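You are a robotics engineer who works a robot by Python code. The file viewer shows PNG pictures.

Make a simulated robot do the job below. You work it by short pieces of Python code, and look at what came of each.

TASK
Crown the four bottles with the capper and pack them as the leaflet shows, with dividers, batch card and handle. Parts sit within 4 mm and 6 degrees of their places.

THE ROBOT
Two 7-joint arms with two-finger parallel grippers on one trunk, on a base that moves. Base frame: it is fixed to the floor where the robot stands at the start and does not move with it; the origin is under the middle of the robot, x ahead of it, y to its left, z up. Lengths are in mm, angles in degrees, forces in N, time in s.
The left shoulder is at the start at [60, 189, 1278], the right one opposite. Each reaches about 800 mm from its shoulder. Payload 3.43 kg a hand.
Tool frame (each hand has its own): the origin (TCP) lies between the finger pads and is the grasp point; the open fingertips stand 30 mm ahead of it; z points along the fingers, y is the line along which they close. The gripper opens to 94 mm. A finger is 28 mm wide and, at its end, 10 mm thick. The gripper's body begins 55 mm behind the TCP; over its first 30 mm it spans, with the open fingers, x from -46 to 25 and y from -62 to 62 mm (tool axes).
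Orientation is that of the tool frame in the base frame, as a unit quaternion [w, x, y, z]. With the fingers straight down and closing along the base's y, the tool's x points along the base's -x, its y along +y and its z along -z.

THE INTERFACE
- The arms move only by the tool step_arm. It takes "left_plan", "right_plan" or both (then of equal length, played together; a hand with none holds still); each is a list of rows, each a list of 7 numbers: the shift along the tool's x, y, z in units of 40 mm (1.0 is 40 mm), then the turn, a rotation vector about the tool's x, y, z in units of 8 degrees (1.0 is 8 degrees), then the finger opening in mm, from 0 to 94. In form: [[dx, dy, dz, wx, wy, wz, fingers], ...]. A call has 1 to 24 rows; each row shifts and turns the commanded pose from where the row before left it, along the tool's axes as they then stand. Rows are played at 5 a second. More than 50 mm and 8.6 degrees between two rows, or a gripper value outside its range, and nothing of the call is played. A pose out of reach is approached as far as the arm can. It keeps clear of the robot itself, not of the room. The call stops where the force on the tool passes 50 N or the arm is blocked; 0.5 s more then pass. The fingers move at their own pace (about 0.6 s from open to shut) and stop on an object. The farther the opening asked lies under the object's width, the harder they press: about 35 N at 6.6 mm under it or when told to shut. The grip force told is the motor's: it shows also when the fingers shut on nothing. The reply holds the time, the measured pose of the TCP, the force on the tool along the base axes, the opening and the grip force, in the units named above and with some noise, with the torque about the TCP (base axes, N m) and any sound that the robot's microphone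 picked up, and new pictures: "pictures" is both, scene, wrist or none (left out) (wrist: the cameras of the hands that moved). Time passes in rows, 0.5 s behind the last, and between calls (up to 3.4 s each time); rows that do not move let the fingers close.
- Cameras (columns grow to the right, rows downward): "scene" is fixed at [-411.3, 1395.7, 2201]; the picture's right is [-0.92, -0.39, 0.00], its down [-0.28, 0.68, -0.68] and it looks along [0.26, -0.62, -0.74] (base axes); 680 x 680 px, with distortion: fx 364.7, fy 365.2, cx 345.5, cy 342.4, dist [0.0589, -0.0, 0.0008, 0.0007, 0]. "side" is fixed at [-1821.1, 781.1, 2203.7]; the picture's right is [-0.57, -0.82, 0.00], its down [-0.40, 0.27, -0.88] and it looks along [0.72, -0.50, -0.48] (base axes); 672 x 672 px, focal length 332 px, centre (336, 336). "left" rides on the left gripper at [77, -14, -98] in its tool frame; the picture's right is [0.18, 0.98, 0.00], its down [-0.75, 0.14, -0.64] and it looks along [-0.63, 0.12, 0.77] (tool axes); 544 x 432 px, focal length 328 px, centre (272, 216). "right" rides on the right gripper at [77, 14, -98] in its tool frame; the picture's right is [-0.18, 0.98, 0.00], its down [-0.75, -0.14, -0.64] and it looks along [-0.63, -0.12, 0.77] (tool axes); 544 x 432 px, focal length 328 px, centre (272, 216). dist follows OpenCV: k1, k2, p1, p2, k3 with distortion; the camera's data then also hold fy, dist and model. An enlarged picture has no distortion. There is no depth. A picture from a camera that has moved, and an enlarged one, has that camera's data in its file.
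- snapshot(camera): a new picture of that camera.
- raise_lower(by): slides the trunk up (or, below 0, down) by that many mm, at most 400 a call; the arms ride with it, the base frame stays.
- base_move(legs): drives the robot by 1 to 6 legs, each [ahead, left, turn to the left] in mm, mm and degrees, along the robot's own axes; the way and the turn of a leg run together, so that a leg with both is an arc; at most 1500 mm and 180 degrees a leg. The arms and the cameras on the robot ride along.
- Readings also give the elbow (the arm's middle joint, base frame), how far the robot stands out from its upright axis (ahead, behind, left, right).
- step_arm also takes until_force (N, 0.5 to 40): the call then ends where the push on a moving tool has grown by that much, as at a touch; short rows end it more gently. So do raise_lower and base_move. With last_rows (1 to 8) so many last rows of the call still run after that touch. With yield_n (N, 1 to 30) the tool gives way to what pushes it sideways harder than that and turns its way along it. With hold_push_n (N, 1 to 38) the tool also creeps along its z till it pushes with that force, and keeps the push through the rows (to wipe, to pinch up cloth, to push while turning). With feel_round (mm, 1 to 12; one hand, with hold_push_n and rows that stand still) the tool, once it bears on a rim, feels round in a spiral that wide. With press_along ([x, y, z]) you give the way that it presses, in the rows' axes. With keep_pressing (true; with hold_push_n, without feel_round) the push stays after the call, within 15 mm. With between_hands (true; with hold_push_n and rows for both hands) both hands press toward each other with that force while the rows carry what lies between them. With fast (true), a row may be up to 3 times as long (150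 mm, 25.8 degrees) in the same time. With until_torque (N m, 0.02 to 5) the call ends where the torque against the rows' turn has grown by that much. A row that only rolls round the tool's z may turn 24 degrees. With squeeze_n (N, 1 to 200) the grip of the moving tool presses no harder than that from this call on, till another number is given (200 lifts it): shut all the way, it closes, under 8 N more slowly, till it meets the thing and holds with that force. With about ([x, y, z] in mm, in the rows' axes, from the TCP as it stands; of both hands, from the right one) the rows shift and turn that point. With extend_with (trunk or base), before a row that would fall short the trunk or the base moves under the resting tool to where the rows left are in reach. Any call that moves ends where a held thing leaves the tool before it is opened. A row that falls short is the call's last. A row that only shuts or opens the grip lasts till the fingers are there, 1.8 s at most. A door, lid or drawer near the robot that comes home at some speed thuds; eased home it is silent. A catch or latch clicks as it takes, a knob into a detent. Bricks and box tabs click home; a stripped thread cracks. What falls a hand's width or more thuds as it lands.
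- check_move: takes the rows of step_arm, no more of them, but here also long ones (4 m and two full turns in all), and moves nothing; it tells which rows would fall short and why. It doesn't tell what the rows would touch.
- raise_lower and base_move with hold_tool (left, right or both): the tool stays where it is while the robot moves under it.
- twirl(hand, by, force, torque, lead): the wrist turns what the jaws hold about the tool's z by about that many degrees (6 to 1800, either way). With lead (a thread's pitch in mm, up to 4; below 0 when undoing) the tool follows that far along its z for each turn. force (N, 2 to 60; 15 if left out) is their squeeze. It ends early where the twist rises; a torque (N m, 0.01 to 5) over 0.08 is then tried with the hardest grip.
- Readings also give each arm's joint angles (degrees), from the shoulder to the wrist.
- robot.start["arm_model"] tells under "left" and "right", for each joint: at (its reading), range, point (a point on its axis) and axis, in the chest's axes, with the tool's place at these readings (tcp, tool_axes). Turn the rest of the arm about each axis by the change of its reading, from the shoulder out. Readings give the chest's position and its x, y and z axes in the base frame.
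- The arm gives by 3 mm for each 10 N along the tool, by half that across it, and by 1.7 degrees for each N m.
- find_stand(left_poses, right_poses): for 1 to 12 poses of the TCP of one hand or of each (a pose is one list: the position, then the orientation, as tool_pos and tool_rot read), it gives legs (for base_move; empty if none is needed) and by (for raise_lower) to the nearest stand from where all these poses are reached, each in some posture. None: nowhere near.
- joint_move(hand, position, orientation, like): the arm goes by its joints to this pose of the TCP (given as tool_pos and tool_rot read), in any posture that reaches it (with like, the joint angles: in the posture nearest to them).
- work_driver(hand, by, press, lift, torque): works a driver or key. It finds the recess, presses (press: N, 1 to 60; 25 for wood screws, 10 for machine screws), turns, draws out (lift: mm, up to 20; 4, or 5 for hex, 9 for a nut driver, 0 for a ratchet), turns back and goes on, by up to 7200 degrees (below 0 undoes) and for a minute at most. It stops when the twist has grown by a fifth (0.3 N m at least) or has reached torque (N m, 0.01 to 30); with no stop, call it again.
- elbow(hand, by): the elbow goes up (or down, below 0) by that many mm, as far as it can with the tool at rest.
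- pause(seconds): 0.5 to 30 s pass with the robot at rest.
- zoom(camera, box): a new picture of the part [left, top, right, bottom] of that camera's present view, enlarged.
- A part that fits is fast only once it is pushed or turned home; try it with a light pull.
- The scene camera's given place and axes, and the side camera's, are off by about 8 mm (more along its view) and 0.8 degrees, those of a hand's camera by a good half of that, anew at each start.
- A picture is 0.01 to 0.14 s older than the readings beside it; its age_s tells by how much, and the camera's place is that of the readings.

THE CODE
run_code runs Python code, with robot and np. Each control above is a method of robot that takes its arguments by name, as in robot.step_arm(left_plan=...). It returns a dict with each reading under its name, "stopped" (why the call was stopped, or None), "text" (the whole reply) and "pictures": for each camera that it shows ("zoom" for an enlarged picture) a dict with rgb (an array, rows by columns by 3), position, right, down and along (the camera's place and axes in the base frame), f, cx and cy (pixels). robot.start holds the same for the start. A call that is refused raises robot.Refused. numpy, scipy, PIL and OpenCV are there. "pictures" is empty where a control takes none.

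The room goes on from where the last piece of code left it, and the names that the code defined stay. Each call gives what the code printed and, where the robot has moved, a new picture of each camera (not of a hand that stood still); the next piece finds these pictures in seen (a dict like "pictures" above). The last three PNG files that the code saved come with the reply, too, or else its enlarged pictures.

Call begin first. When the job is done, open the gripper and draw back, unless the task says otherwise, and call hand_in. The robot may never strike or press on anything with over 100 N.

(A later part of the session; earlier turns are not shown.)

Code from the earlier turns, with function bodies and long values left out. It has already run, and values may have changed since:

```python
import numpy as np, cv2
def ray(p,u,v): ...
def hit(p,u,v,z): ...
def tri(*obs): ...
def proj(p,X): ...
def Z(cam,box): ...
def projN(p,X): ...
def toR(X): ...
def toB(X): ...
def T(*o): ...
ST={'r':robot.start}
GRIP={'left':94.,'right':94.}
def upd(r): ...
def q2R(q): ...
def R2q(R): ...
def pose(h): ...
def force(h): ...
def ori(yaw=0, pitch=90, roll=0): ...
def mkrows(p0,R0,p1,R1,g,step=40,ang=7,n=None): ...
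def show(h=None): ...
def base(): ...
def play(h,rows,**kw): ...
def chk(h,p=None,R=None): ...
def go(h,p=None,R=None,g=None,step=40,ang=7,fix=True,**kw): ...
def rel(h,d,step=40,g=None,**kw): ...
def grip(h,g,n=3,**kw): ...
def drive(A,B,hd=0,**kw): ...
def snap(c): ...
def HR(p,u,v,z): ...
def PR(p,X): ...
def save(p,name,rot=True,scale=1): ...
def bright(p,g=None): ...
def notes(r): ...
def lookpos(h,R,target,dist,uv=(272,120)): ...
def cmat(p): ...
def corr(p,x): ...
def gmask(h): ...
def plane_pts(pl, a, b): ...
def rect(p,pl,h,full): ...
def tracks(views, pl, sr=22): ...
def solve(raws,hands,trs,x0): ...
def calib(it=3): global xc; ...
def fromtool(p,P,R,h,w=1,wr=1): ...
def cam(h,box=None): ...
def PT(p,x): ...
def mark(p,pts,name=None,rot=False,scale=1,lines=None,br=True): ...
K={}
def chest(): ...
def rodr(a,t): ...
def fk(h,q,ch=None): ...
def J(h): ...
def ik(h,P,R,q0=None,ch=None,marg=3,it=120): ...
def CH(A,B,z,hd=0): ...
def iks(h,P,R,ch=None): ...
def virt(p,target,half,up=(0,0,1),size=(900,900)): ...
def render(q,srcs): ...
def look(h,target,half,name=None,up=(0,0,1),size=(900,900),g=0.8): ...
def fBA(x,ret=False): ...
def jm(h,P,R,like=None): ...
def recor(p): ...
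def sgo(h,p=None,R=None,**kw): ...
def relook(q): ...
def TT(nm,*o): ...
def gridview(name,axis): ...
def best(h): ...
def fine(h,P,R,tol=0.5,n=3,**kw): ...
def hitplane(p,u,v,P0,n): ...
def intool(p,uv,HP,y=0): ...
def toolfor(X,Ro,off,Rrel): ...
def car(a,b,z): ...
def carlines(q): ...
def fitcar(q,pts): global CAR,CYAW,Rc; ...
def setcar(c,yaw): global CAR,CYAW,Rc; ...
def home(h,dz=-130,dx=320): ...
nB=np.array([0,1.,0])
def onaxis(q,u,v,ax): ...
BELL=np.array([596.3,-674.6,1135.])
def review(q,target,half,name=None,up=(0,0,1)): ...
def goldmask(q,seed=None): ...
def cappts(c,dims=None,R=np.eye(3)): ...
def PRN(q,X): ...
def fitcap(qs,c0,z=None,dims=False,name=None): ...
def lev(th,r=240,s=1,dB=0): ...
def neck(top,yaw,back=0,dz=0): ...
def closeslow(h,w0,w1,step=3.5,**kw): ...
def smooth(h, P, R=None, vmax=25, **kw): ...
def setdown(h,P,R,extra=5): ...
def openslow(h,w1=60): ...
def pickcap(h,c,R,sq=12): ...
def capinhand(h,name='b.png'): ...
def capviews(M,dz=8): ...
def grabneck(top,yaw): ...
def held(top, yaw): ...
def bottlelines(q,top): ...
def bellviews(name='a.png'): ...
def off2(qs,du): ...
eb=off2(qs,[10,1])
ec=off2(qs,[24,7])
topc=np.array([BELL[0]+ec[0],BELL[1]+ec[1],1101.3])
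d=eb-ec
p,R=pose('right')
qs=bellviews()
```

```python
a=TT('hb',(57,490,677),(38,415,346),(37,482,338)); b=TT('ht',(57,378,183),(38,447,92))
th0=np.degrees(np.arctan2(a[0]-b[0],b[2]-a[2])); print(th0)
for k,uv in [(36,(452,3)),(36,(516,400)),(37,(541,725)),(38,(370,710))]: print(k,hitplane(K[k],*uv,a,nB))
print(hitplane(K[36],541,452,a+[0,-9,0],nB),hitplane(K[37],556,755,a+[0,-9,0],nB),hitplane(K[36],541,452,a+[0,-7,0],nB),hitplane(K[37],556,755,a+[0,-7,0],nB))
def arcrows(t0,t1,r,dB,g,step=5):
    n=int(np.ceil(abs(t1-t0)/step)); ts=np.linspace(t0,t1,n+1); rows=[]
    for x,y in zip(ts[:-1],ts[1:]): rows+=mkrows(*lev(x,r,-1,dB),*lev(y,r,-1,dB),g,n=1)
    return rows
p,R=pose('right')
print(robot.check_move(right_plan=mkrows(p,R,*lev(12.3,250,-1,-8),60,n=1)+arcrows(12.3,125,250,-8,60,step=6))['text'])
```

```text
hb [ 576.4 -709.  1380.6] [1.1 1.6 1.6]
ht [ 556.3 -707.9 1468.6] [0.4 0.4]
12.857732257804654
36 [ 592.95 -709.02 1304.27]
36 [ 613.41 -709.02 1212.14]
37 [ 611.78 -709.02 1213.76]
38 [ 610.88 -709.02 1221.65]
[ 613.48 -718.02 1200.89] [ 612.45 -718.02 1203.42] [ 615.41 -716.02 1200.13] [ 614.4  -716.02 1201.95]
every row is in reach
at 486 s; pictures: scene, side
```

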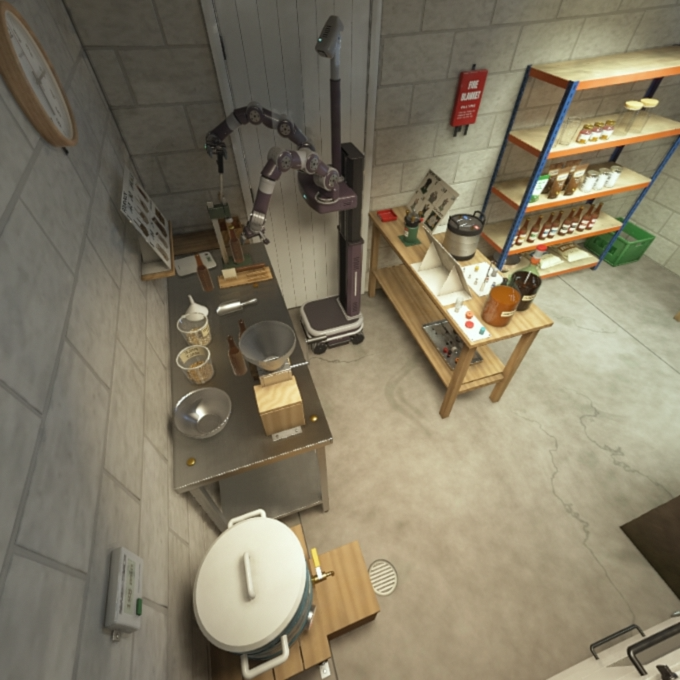

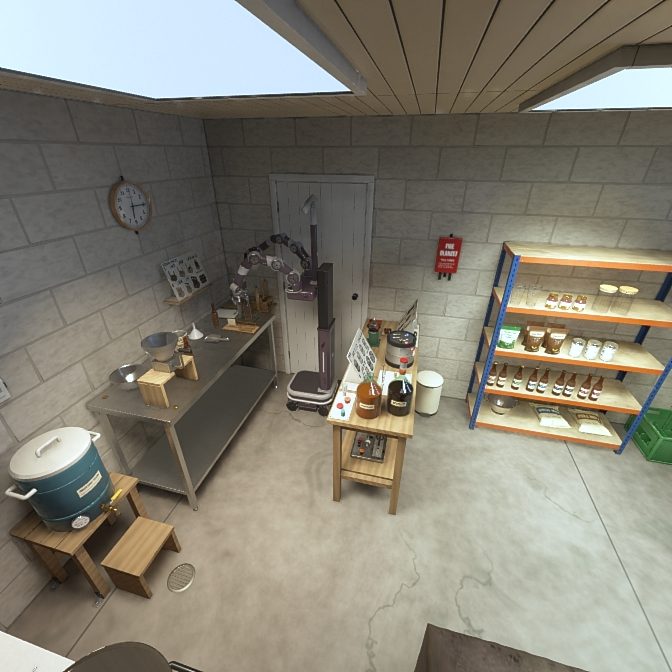

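```python
PIV=np.array([615.7,-708.3,1200.]); LR=250; LB=-8
def levang():
    p=pose('right')[0]-PIV; return np.degrees(np.arctan2(-p[0],p[2]))
def levinfo():
    t=np.radians(levang()); F=force('right'); tan=np.array([np.cos(t),0,np.sin(t)]); u=np.array([-np.sin(t),0,np.cos(t)])
    print('ang %.1f r %.1f Ftan %.1f Frad %.1f FB %.1f w %.1f gf %.1f'%(levang(),np.hypot(*(pose('right')[0]-PIV)[[0,2]]),F@tan,F@u,F[1],ST['r']['right_gripper_width'],ST['r']['right_grasp_force']),J('right').round().astype(int).tolist())
def pull(t0,t1,step=4,**kw):
    r=play('right',arcrows(t0,t1,LR,LB,GRIP['right'],step)+[[0,0,0,0,0,0,GRIP['right']]]*2,**kw); levinfo(); return r
sgo('right',*lev(12.4,LR,-1,LB),step=20,until_force=4); fine('right',*lev(12.4,LR,-1,LB),n=1,tol=0.8)
grip('right',27.5,4); levinfo()
def bellpic(): return look('left',[BELL[0],BELL[1],1125],55,size=(500,600))['rgb']
ims=[bellpic()]
r=pull(12.4,35,until_force=15); ims.append(bellpic())
if not r['stopped']: r=pull(35,55,until_force=15); ims.append(bellpic())
save(np.hstack(ims),'a.png',False)
```

```text
fine err [-0.4 -1.8 -0.4] 0.51
ang 12.5 r 250.8 Ftan -1.2 Frad 0.5 FB -0.4 w 28.3 gf 3.3 [4, 38, 15, 71, -92, -94, 44]
  >> stopped in row 3 (right hand): the held thing left the tool; the commanded pose is now the measured one | stopped in row 3 (right hand): the held thing left the tool; the commanded pose is now the measured one
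ang 21.2 r 249.1 Ftan 1.8 Frad -2.0 FB -1.7 w 39.5 gf 6.3 [4, 30, 21, 80, -93, -93, 28]
at 494 s; pictures: scene, right, side, a.png
```

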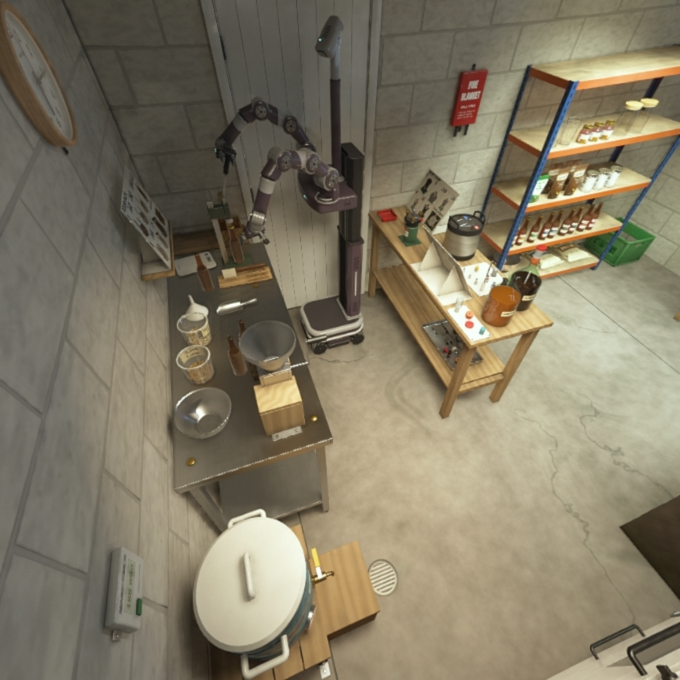

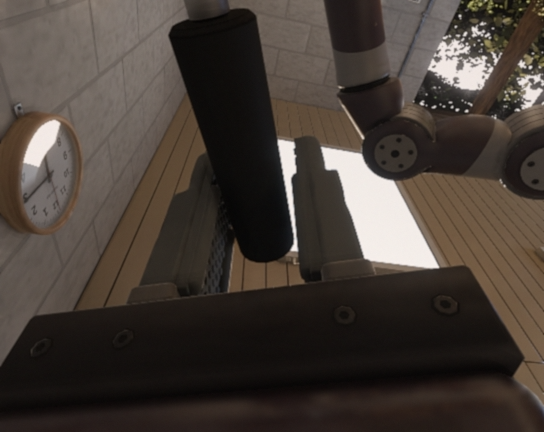

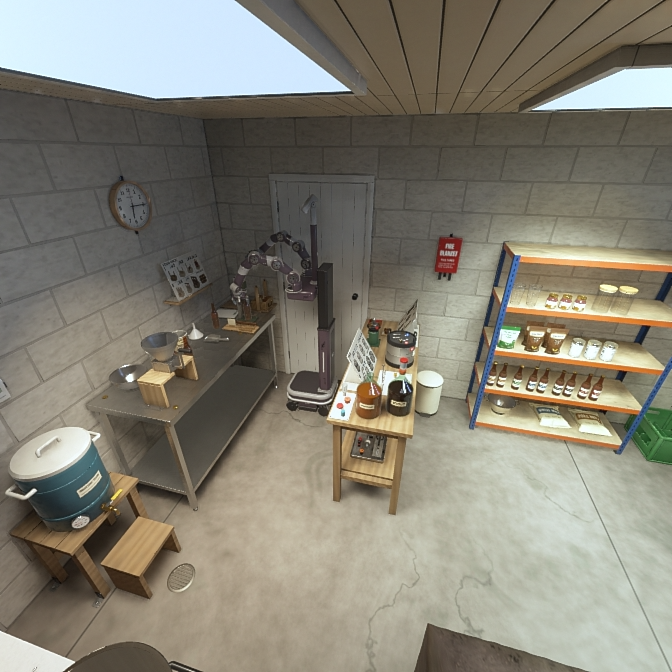

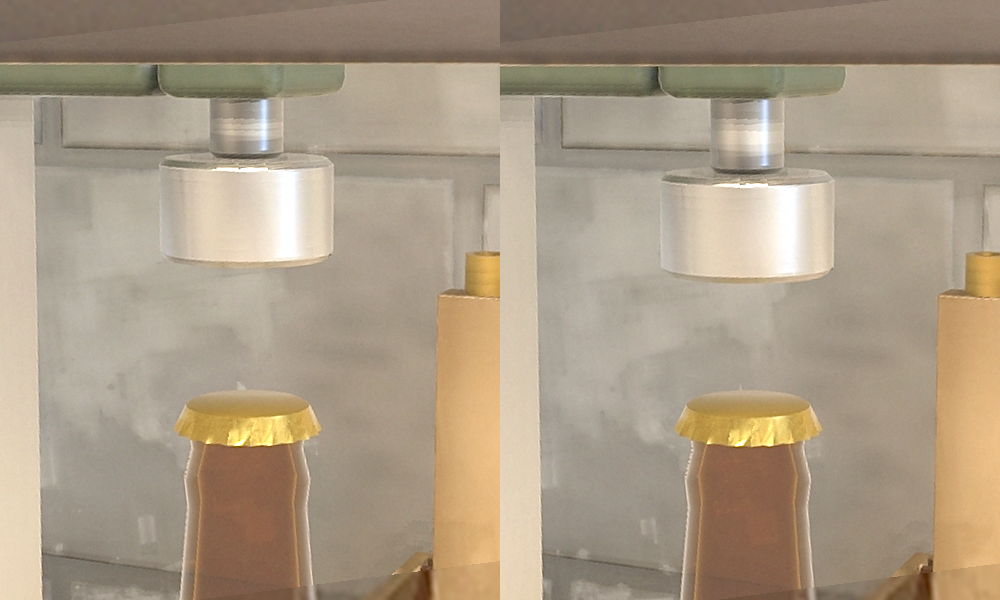

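```python
grip('right',40,4); levinfo()
t=levang(); go('right',*lev(t,LR,-1,LB),fix=False); levinfo()
ims=[]
for t1 in (45,70,88):
    r=pull(t,t1,until_force=15); t=t1; ims.append(bellpic())
    if r['stopped']: break
save(np.hstack(ims),'a.png',False)
```

```text
ang 21.1 r 249.3 Ftan 0.7 Frad 0.6 FB -0.5 w 40.0 gf 0.8 [4, 30, 21, 80, -92, -93, 28]
ang 21.1 r 249.3 Ftan 1.1 Frad -0.3 FB -1.4 w 40.0 gf 0.5 [4, 30, 21, 80, -93, -93, 28]
ang 45.1 r 250.0 Ftan 1.3 Frad -0.5 FB -0.6 w 40.0 gf 0.6 [6, 18, 35, 96, -94, -93, -15]
ang 69.9 r 247.7 Ftan 2.0 Frad -1.8 FB -1.9 w 40.0 gf 0.7 [6, 20, 50, 97, -96, -91, -58]
ang 87.9 r 249.5 Ftan 2.1 Frad -0.7 FB -1.5 w 40.1 gf 0.9 [6, 31, 58, 87, -96, -90, -84]
at 509 s; pictures: scene, right, side, a.png
```

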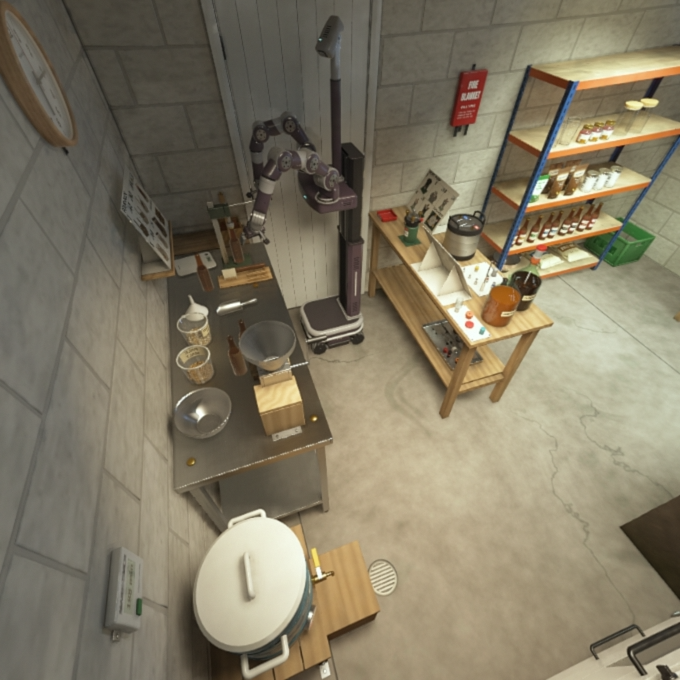

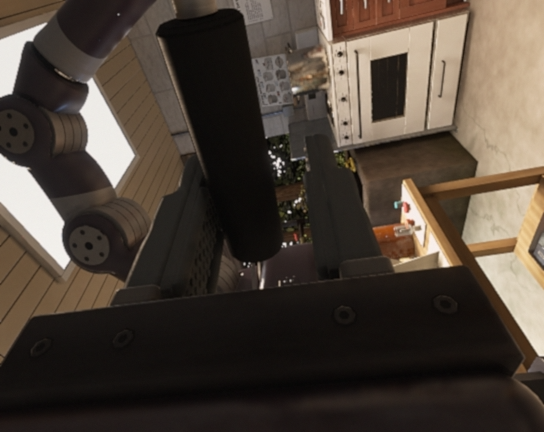

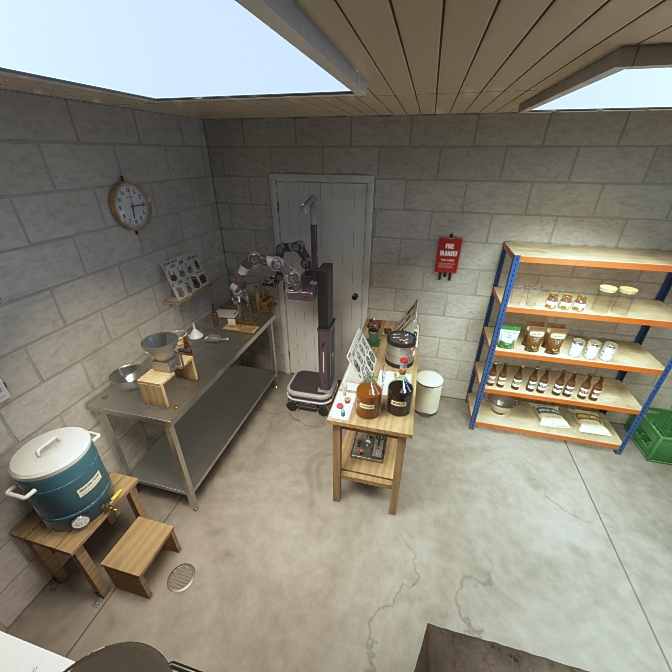

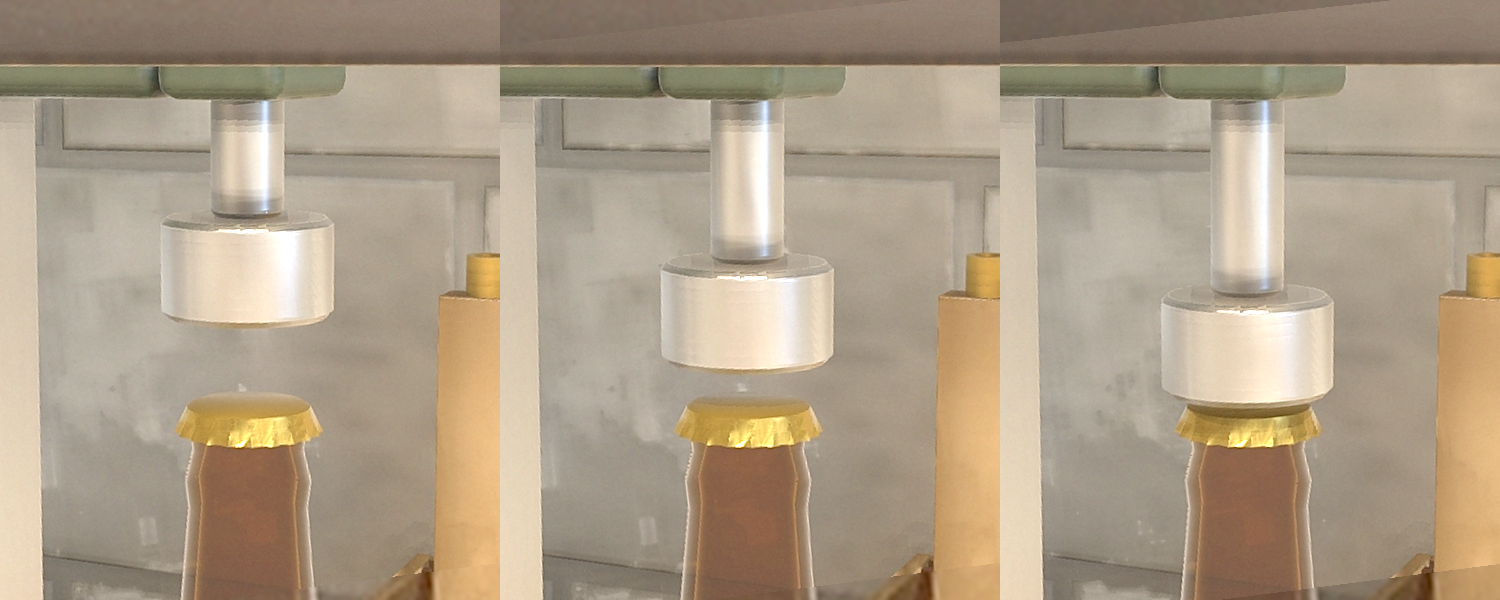

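```python
def ftan():
    t=np.radians(levang()); return force('right')@np.array([np.cos(t),0,np.sin(t)])
t=88.
while t<104:
    dt=1.0 if ftan()<4 else 0.3
    r=pull(t,t+dt); t+=dt
    if r['stopped'] or ftan()>14 or 'sound' in r['text'].lower(): break
print(t); print(r['text'])
save(bellpic(),'a.png',False)
```

```text
ang 88.9 r 249.8 Ftan 2.6 Frad -0.6 FB 0.1 w 40.1 gf 1.2 [6, 32, 58, 86, -96, -90, -86]
ang 90.0 r 250.0 Ftan 2.6 Frad -0.7 FB 0.3 w 40.1 gf 1.2 [6, 33, 59, 86, -96, -91, -87]
ang 91.0 r 249.1 Ftan 1.7 Frad -1.8 FB 0.4 w 40.1 gf 1.0 [7, 33, 59, 85, -96, -90, -88]
ang 92.0 r 249.5 Ftan 3.5 Frad -1.1 FB -0.9 w 40.1 gf 1.1 [7, 34, 59, 84, -96, -90, -89]
ang 93.3 r 250.1 Ftan 2.7 Frad 1.2 FB 0.1 w 40.1 gf 1.0 [7, 35, 59, 83, -96, -90, -90]
ang 93.9 r 248.8 Ftan 2.4 Frad -0.0 FB -1.6 w 40.2 gf 0.9 [6, 36, 60, 82, -96, -90, -92]
ang 94.8 r 249.6 Ftan 4.5 Frad 0.4 FB -1.3 w 40.5 gf 2.5 [6, 37, 60, 81, -96, -90, -93]
ang 94.9 r 248.8 Ftan 4.8 Frad 1.1 FB -1.6 w 40.6 gf 2.8 [6, 37, 60, 81, -96, -90, -93]
ang 95.4 r 249.7 Ftan 6.1 Frad -0.2 FB -1.7 w 40.5 gf 3.2 [6, 37, 60, 81, -96, -90, -93]
ang 95.9 r 249.5 Ftan 7.2 Frad -0.1 FB -2.0 w 40.9 gf 3.1 [6, 38, 60, 80, -96, -90, -94]
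ang 96.1 r 249.5 Ftan 8.6 Frad -0.7 FB 0.8 w 40.8 gf 4.5 [6, 38, 60, 80, -96, -91, -94]
ang 96.3 r 249.1 Ftan 11.2 Frad -1.6 FB 0.3 w 41.1 gf 5.3 [6, 38, 60, 80, -96, -91, -94]
ang 96.4 r 249.1 Ftan 11.9 Frad -0.0 FB 0.6 w 41.4 gf 6.3 [6, 38, 60, 80, -96, -91, -94]
ang 96.5 r 249.8 Ftan 14.9 Frad 1.1 FB -1.3 w 41.6 gf 7.6 [6, 39, 60, 79, -96, -91, -95]
97.09999999999998
time: 518.7
left_tool_pos: [678.6, 4.5, 1150.2]
left_tool_rot: [0.312, 0.245, 0.914, -0.084]
left_force: [0.5, 0.3, 0.8]
left_mean force: [0.07, 0.04, -0.03]
left_torque: [0.02, -0.02, 0.0]
left_gripper_width: 93.7
left_grasp_force: 0.0
left_joint angles: [24.0, 46.7, 14.2, 88.9, 53.1, 49.6, -138.9]
left_elbow: [502.9, -85.0, 1527.1]
right_tool_pos: [752.7, -286.7, 1171.6]
right_tool_rot: [0.678, -0.64, -0.292, 0.215]
right_force: [-1.2, -2.8, 14.7]
right_mean force: [-1.02, -2.8, 14.39]
right_torque: [-0.01, 0.2, 0.02]
right_gripper_width: 41.6
right_grasp_force: 7.6
right_joint angles: [6.4, 38.9, 59.7, 79.1, -96.1, -90.8, -94.6]
right_elbow: [852.6, -464.7, 1438.3]
right joints allow a turn about the tool's z of: [280.0, -90.0]
trunk travel left (down, up): [-945.0, 45.0]
robot x, y, heading: [480.7, -511.7, 42.3]
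stands out: [561.0, 256.0, 425.0, 265.0]
chest position: [478.0, -512.8, 1373.1]
chest axes: [[0.7392, 0.6735, -0.0004], [-0.6735, 0.7392, -0.0004], [0.0, 0.0005, 1.0]]
at 519 s; pictures: scene, right, side, a.png
```

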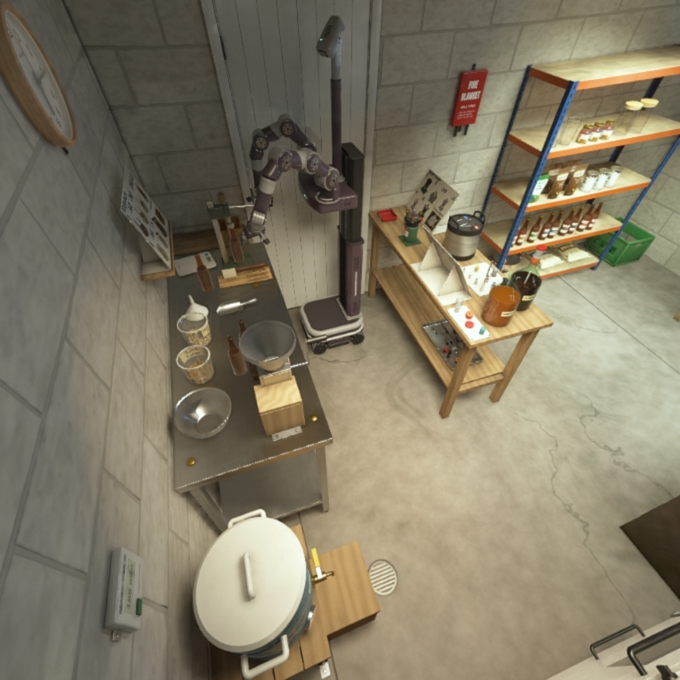

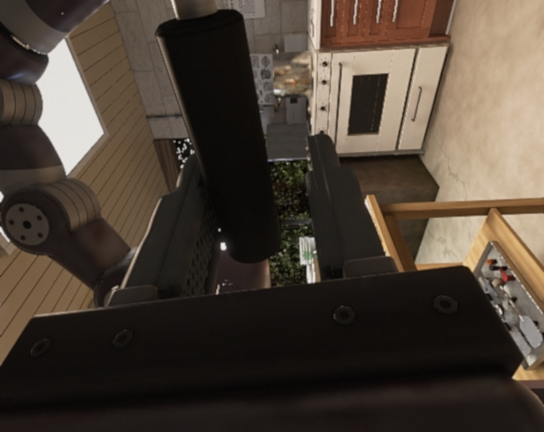

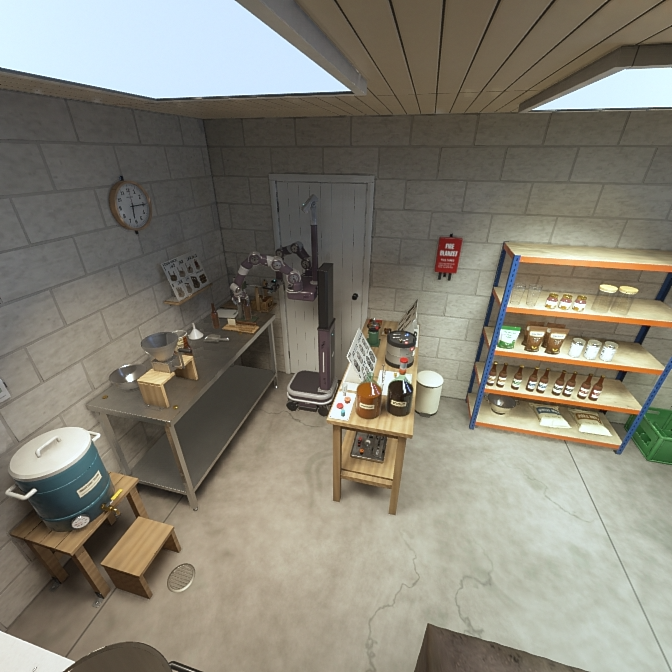

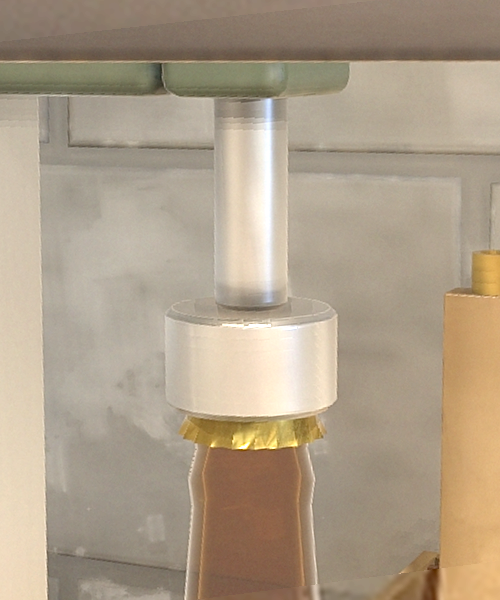

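```python
def extra(r): return [l for l in r['text'].split('\n') if l.strip() and not any(l.startswith(k) for k in ['time','left_','right_','trunk travel','robot x','stands out','chest ','left joints allow','right joints allow'])]
while t<104:
    r=pull(t,t+0.3); t+=0.3
    if r['stopped'] or ftan()>25 or extra(r): break
print(t)
save(bellpic(),'a.png',False)
```

```text
ang 96.9 r 248.9 Ftan 15.9 Frad 0.5 FB -0.8 w 42.3 gf 8.8 [6, 39, 60, 79, -96, -90, -95]
ang 97.0 r 249.6 Ftan 18.5 Frad 0.7 FB -0.9 w 42.5 gf 9.2 [6, 39, 60, 79, -96, -91, -95]
ang 97.0 r 249.6 Ftan 20.7 Frad -1.2 FB 1.1 w 42.8 gf 10.3 [6, 39, 60, 79, -96, -91, -96]
ang 97.3 r 248.6 Ftan 22.0 Frad -0.2 FB -1.3 w 42.7 gf 11.1 [6, 40, 60, 78, -96, -91, -96]
ang 97.5 r 248.9 Ftan 24.2 Frad -0.5 FB -0.4 w 43.2 gf 12.5 [6, 40, 60, 78, -96, -91, -96]
ang 97.7 r 249.3 Ftan 26.5 Frad -1.0 FB -0.5 w 43.7 gf 13.3 [6, 40, 60, 78, -96, -91, -96]
98.89999999999996
at 523 s; pictures: scene, right, side, a.png
```

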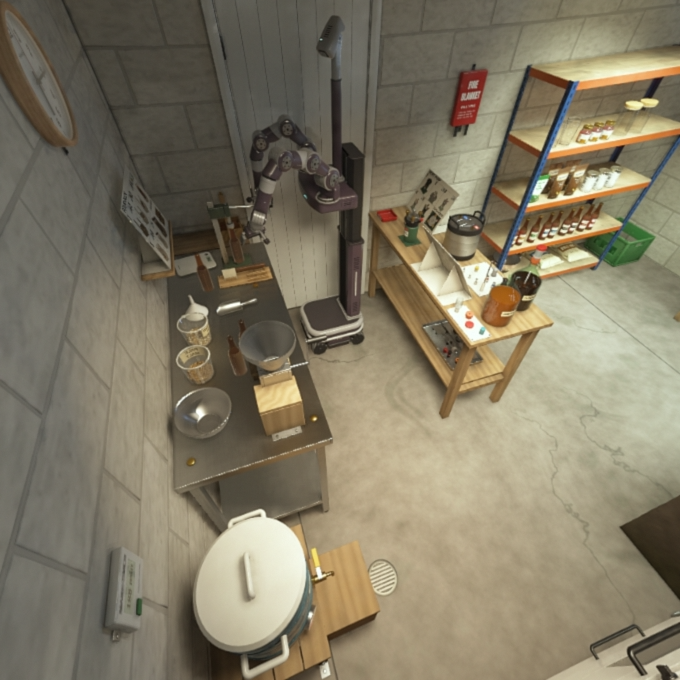

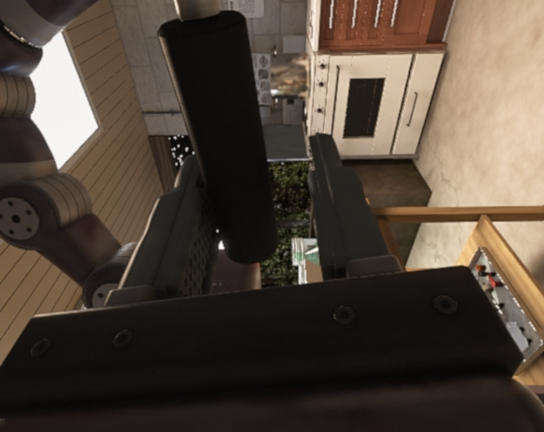

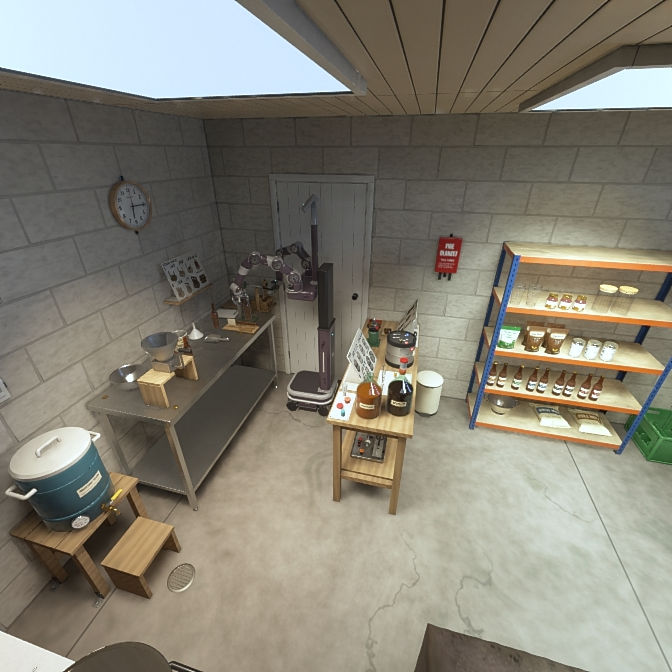

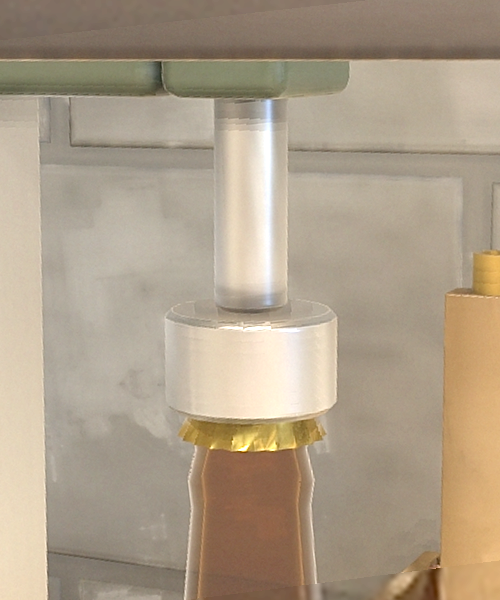

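```python
while t<106:
    f0=ftan(); r=pull(t,t+0.3); t+=0.3
    if r['stopped'] or ftan()>35 or extra(r) or ftan()<f0-3: break
print(t)
save(bellpic(),'a.png',False)
```

```text
ang 97.9 r 249.3 Ftan 27.2 Frad -1.9 FB 0.7 w 43.8 gf 13.6 [6, 40, 60, 78, -96, -91, -96]
  >> stopped in row 2 (right hand): the force on the tool passed its limit at 64 N (the readings are from after the stop); the commanded pose is now the measured one | heard: snap / stops so far: 1, the hardest at 64 N / stopped in row 2 (right hand): the force on the tool passed its limit at 64 N (the readings are from after the stop); the commanded pose is now the measured one
ang 95.5 r 248.2 Ftan 20.8 Frad 0.1 FB 2.3 w 51.3 gf 10.4 [6, 39, 60, 79, -96, -92, -96]
99.49999999999996
at 525 s; hardest force stop 64 N; pictures: scene, right, side, a.png
```

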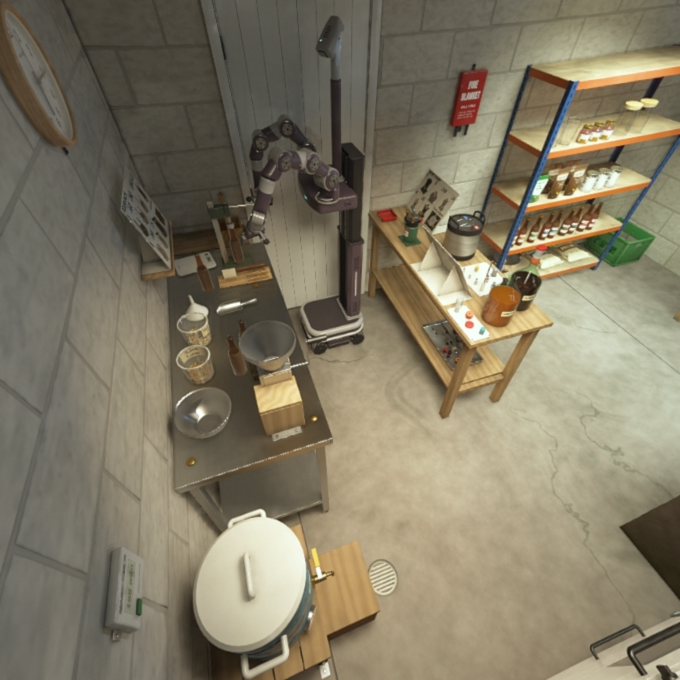

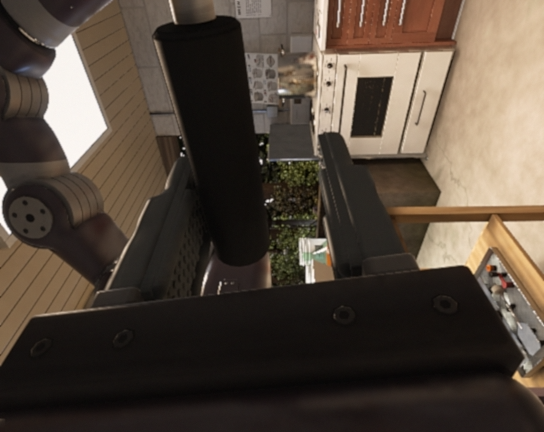

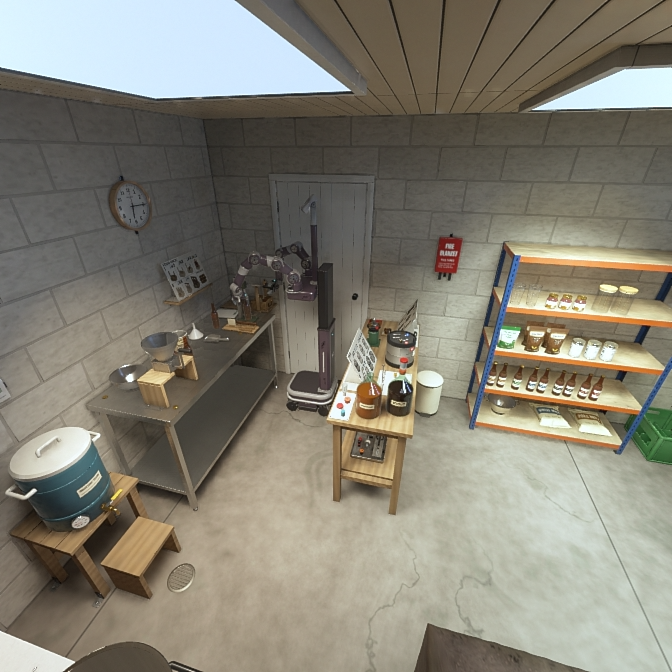

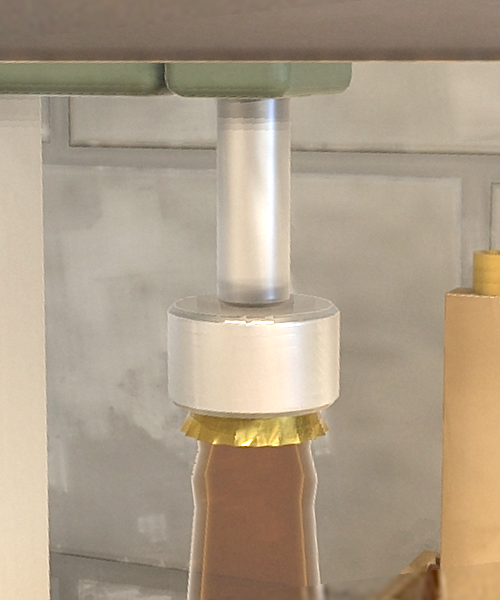

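```python
t=levang()
r=pull(t,90,step=1.5); go('right',*lev(88,LR,-1,LB),fix=False); levinfo()
r=pull(88,12.0,step=4); 
grip('right',60,3); levinfo()
sgo('right',*lev(12.4,LR,-1,-85))
qc=look('left',[BELL[0],BELL[1],1110],40,'a.png')
```

```text
>> None | stops so far: 1, the hardest at 64 N
ang 91.3 r 247.2 Ftan 2.1 Frad -0.1 FB -0.3 w 40.3 gf 1.3 [6, 35, 59, 83, -96, -92, -90]
  >> None | stops so far: 1, the hardest at 64 N
ang 87.9 r 248.5 Ftan 2.2 Frad -1.4 FB 0.4 w 40.3 gf 0.6 [6, 31, 58, 87, -96, -91, -84]
  >> None | stops so far: 1, the hardest at 64 N
ang 12.3 r 250.5 Ftan -0.1 Frad 0.0 FB 0.2 w 39.9 gf 0.0 [4, 37, 16, 71, -92, -94, 44]
  >> None | stops so far: 1, the hardest at 64 N
ang 12.3 r 249.4 Ftan -0.1 Frad 0.0 FB 0.1 w 60.1 gf 0.0 [4, 37, 16, 71, -92, -94, 44]
  >> None | stops so far: 1, the hardest at 64 N
  >> None | stops so far: 1, the hardest at 64 N
at 534 s; pictures: scene, right, side, a.png
```

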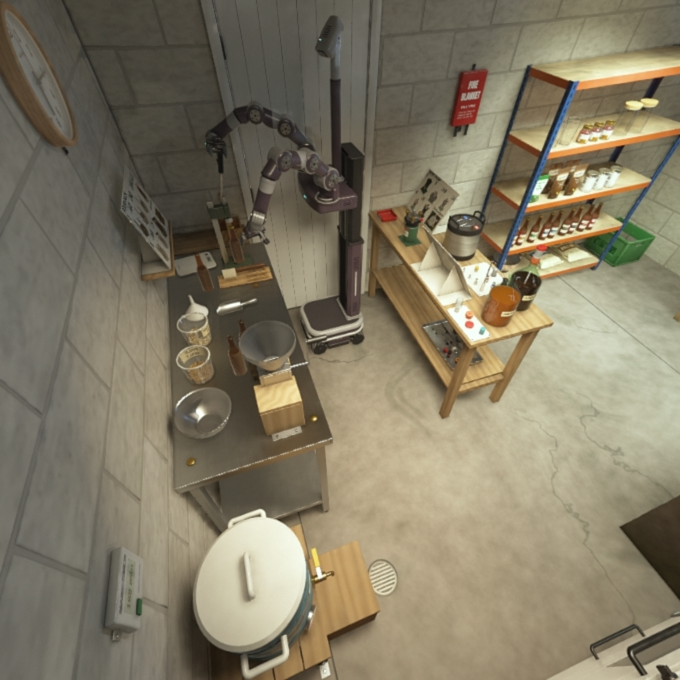

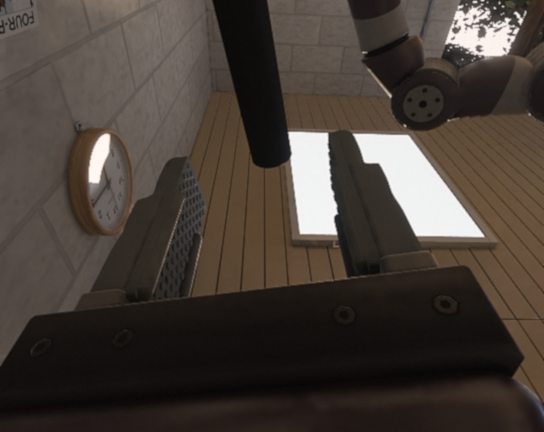

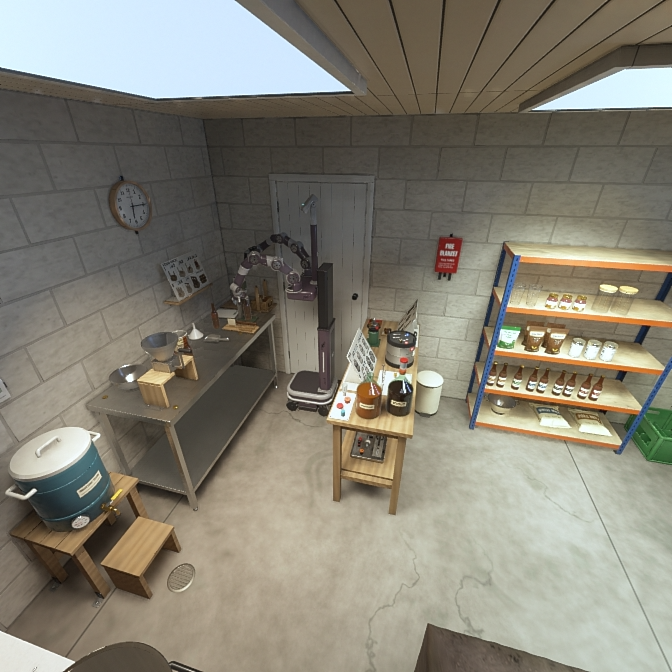

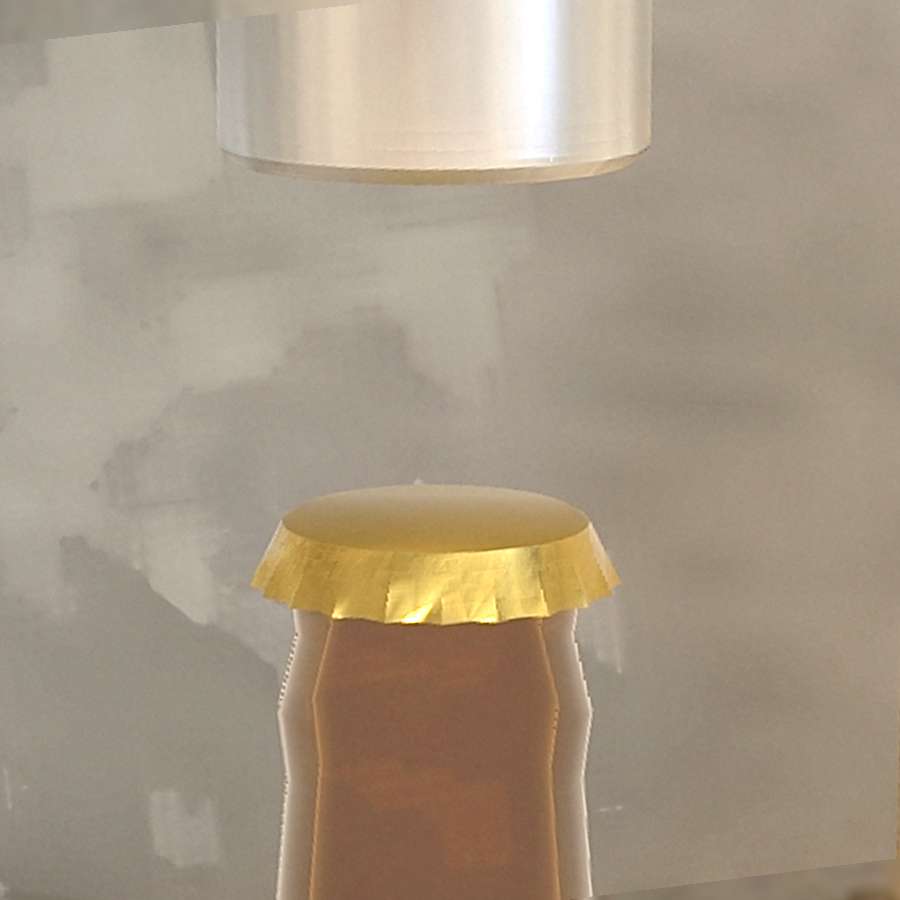

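```python
def notes(r):
    ex=[l for l in extra(r) if not l.startswith('stops so far') and l!=r['stopped']]
    if ex or r['stopped']: print('  >>',(r['stopped'] or '')[:110],'|',' / '.join(ex))
def extra(r): return [l for l in r['text'].split('\n') if l.strip() and not any(l.startswith(k) for k in ['time','left_','right_','trunk travel','robot x','stands out','chest ','left joints allow','right joints allow','stops so far'])]
CT=np.array([BELL[0],BELL[1],1101.3])
def lever_to_neck():
    sgo('right',[490,-810,1330],ori(60,5),fix=False); sgo('right',[470,-780,1200],ori(25,10),fix=False)
    sgo('right',*neck(CT,18,back=90),g=60)
lever_to_neck(); show('right')
OFF,RG=grabneck(CT,18)
rel('right',[0,0,7],step=2.5)
smooth('right',*held([490,-680,1109],18),vmax=15)
smooth('right',*held([490,-700,1220],18),vmax=20); show('right')
```

```text
right p [ 498.  -706.8 1074.3] z [ 0.93  0.3  -0.21] y [-0.31  0.95 -0.01] F [-0.4  0.3 -0.3] w 60.1 gf 0.1 J [-27, 53, 54, 82, 9, -87, 1]
fine err [1.5 1.  0.2] 0.1
right p [ 583.2 -678.6 1074.6] z [ 0.93  0.3  -0.21] y [-0.31  0.95  0.  ] F [ 0.9  1.  -0.1] w 30.0 gf 34.0 J [-25, 60, 44, 70, 7, -71, -1]
top in tool [-29.23   0.09   7.29]
right p [ 479.4 -702.5 1193.1] z [ 0.93  0.3  -0.2 ] y [-0.31  0.95 -0.  ] F [ 0.7  0.7 -5.1] w 30.0 gf 34.4 J [-30, 28, 54, 103, 12, -84, 1]
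at 553 s; pictures: scene, right, side
```

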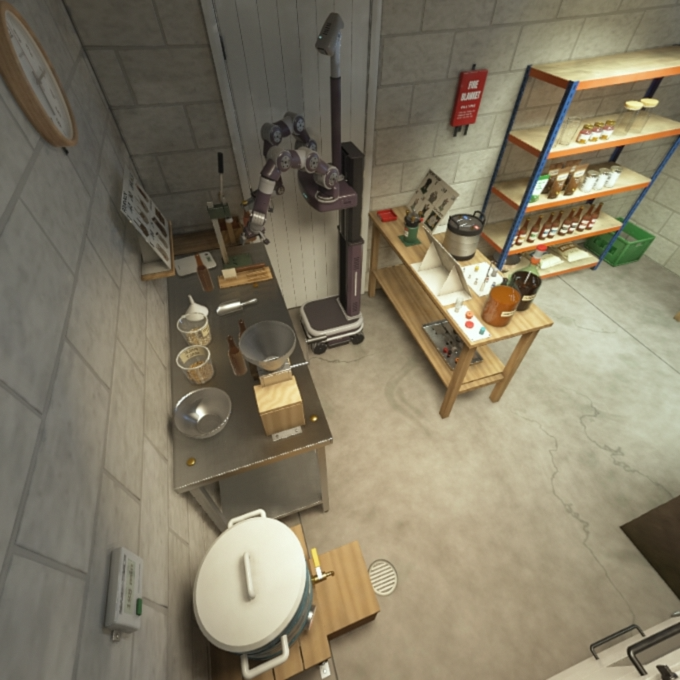

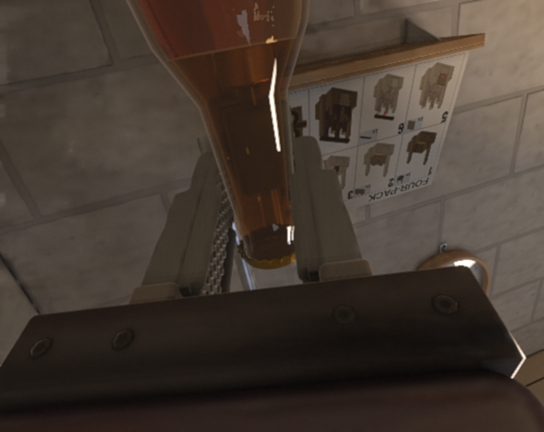

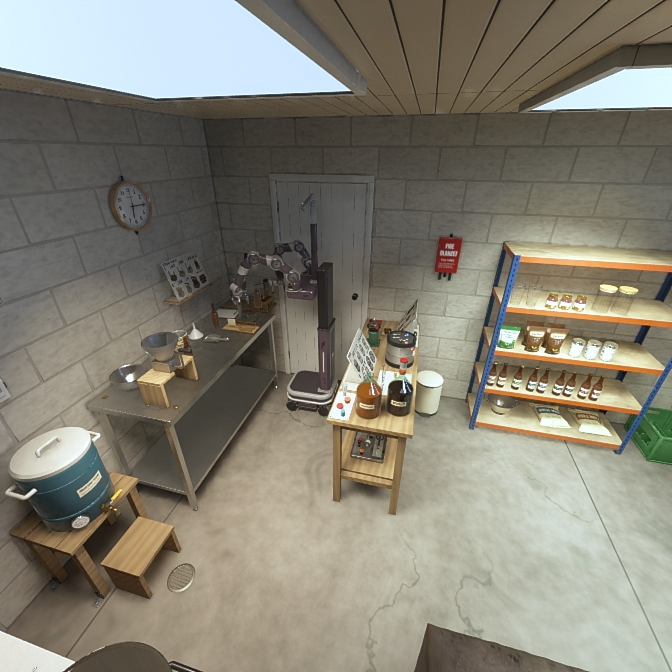

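```python
p,r_=best('right'); top=p+r_@OFF
K[58]=look('left',top+[0,0,-130],130); mark(K[58],[],'a.png',lines=bottlelines(K[58],top),br=False)
smooth('right',*held([500,-880,1220],0),vmax=22)
smooth('right',*held([540,-1020,1220],-14),vmax=22); show('right')
cell=car(34.9,-38.5,0)
smooth('right',*held([cell[0],cell[1],1212],-14),vmax=15); show('right')
sgo('left',[430,-520,1170],ori(-50,62),fix=False); sgo('left',[400,-760,1110],ori(-45,60)); show('left')
p,r_=best('right'); top=p+r_@OFF; print(top,cell)
K[59]=look('left',[cell[0]-20,cell[1]+20,1020],130); mark(K[59],[],'b.png',lines=bottlelines(K[59],top)+carlines(K[59]),br=False);
```

```text
right p [  528.8 -1015.4  1192.1] z [ 0.95 -0.23 -0.21] y [ 0.24  0.97 -0.  ] F [-0.1  0.1 -5.2] w 30.0 gf 34.8 J [17, 29, 52, 99, -3, -79, 0]
right p [  619.8 -1033.2  1184.1] z [ 0.95 -0.23 -0.21] y [0.24 0.97 0.01] F [ 0.3  0.6 -4.8] w 30.0 gf 34.5 J [16, 41, 43, 83, -2, -64, 1]
left p [ 398.9 -758.3 1110.4] z [ 0.36 -0.35 -0.87] y [0.7  0.71 0.01] F [0.5 0.1 0.1] w 93.7 gf 0.1 J [-35, 1, 74, 80, 139, 7, -148]
[  632.76 -1037.49  1211.21] [  634.46 -1036.01     0.  ]
at 566 s; pictures: scene, right, left, side, a.png, b.png
```

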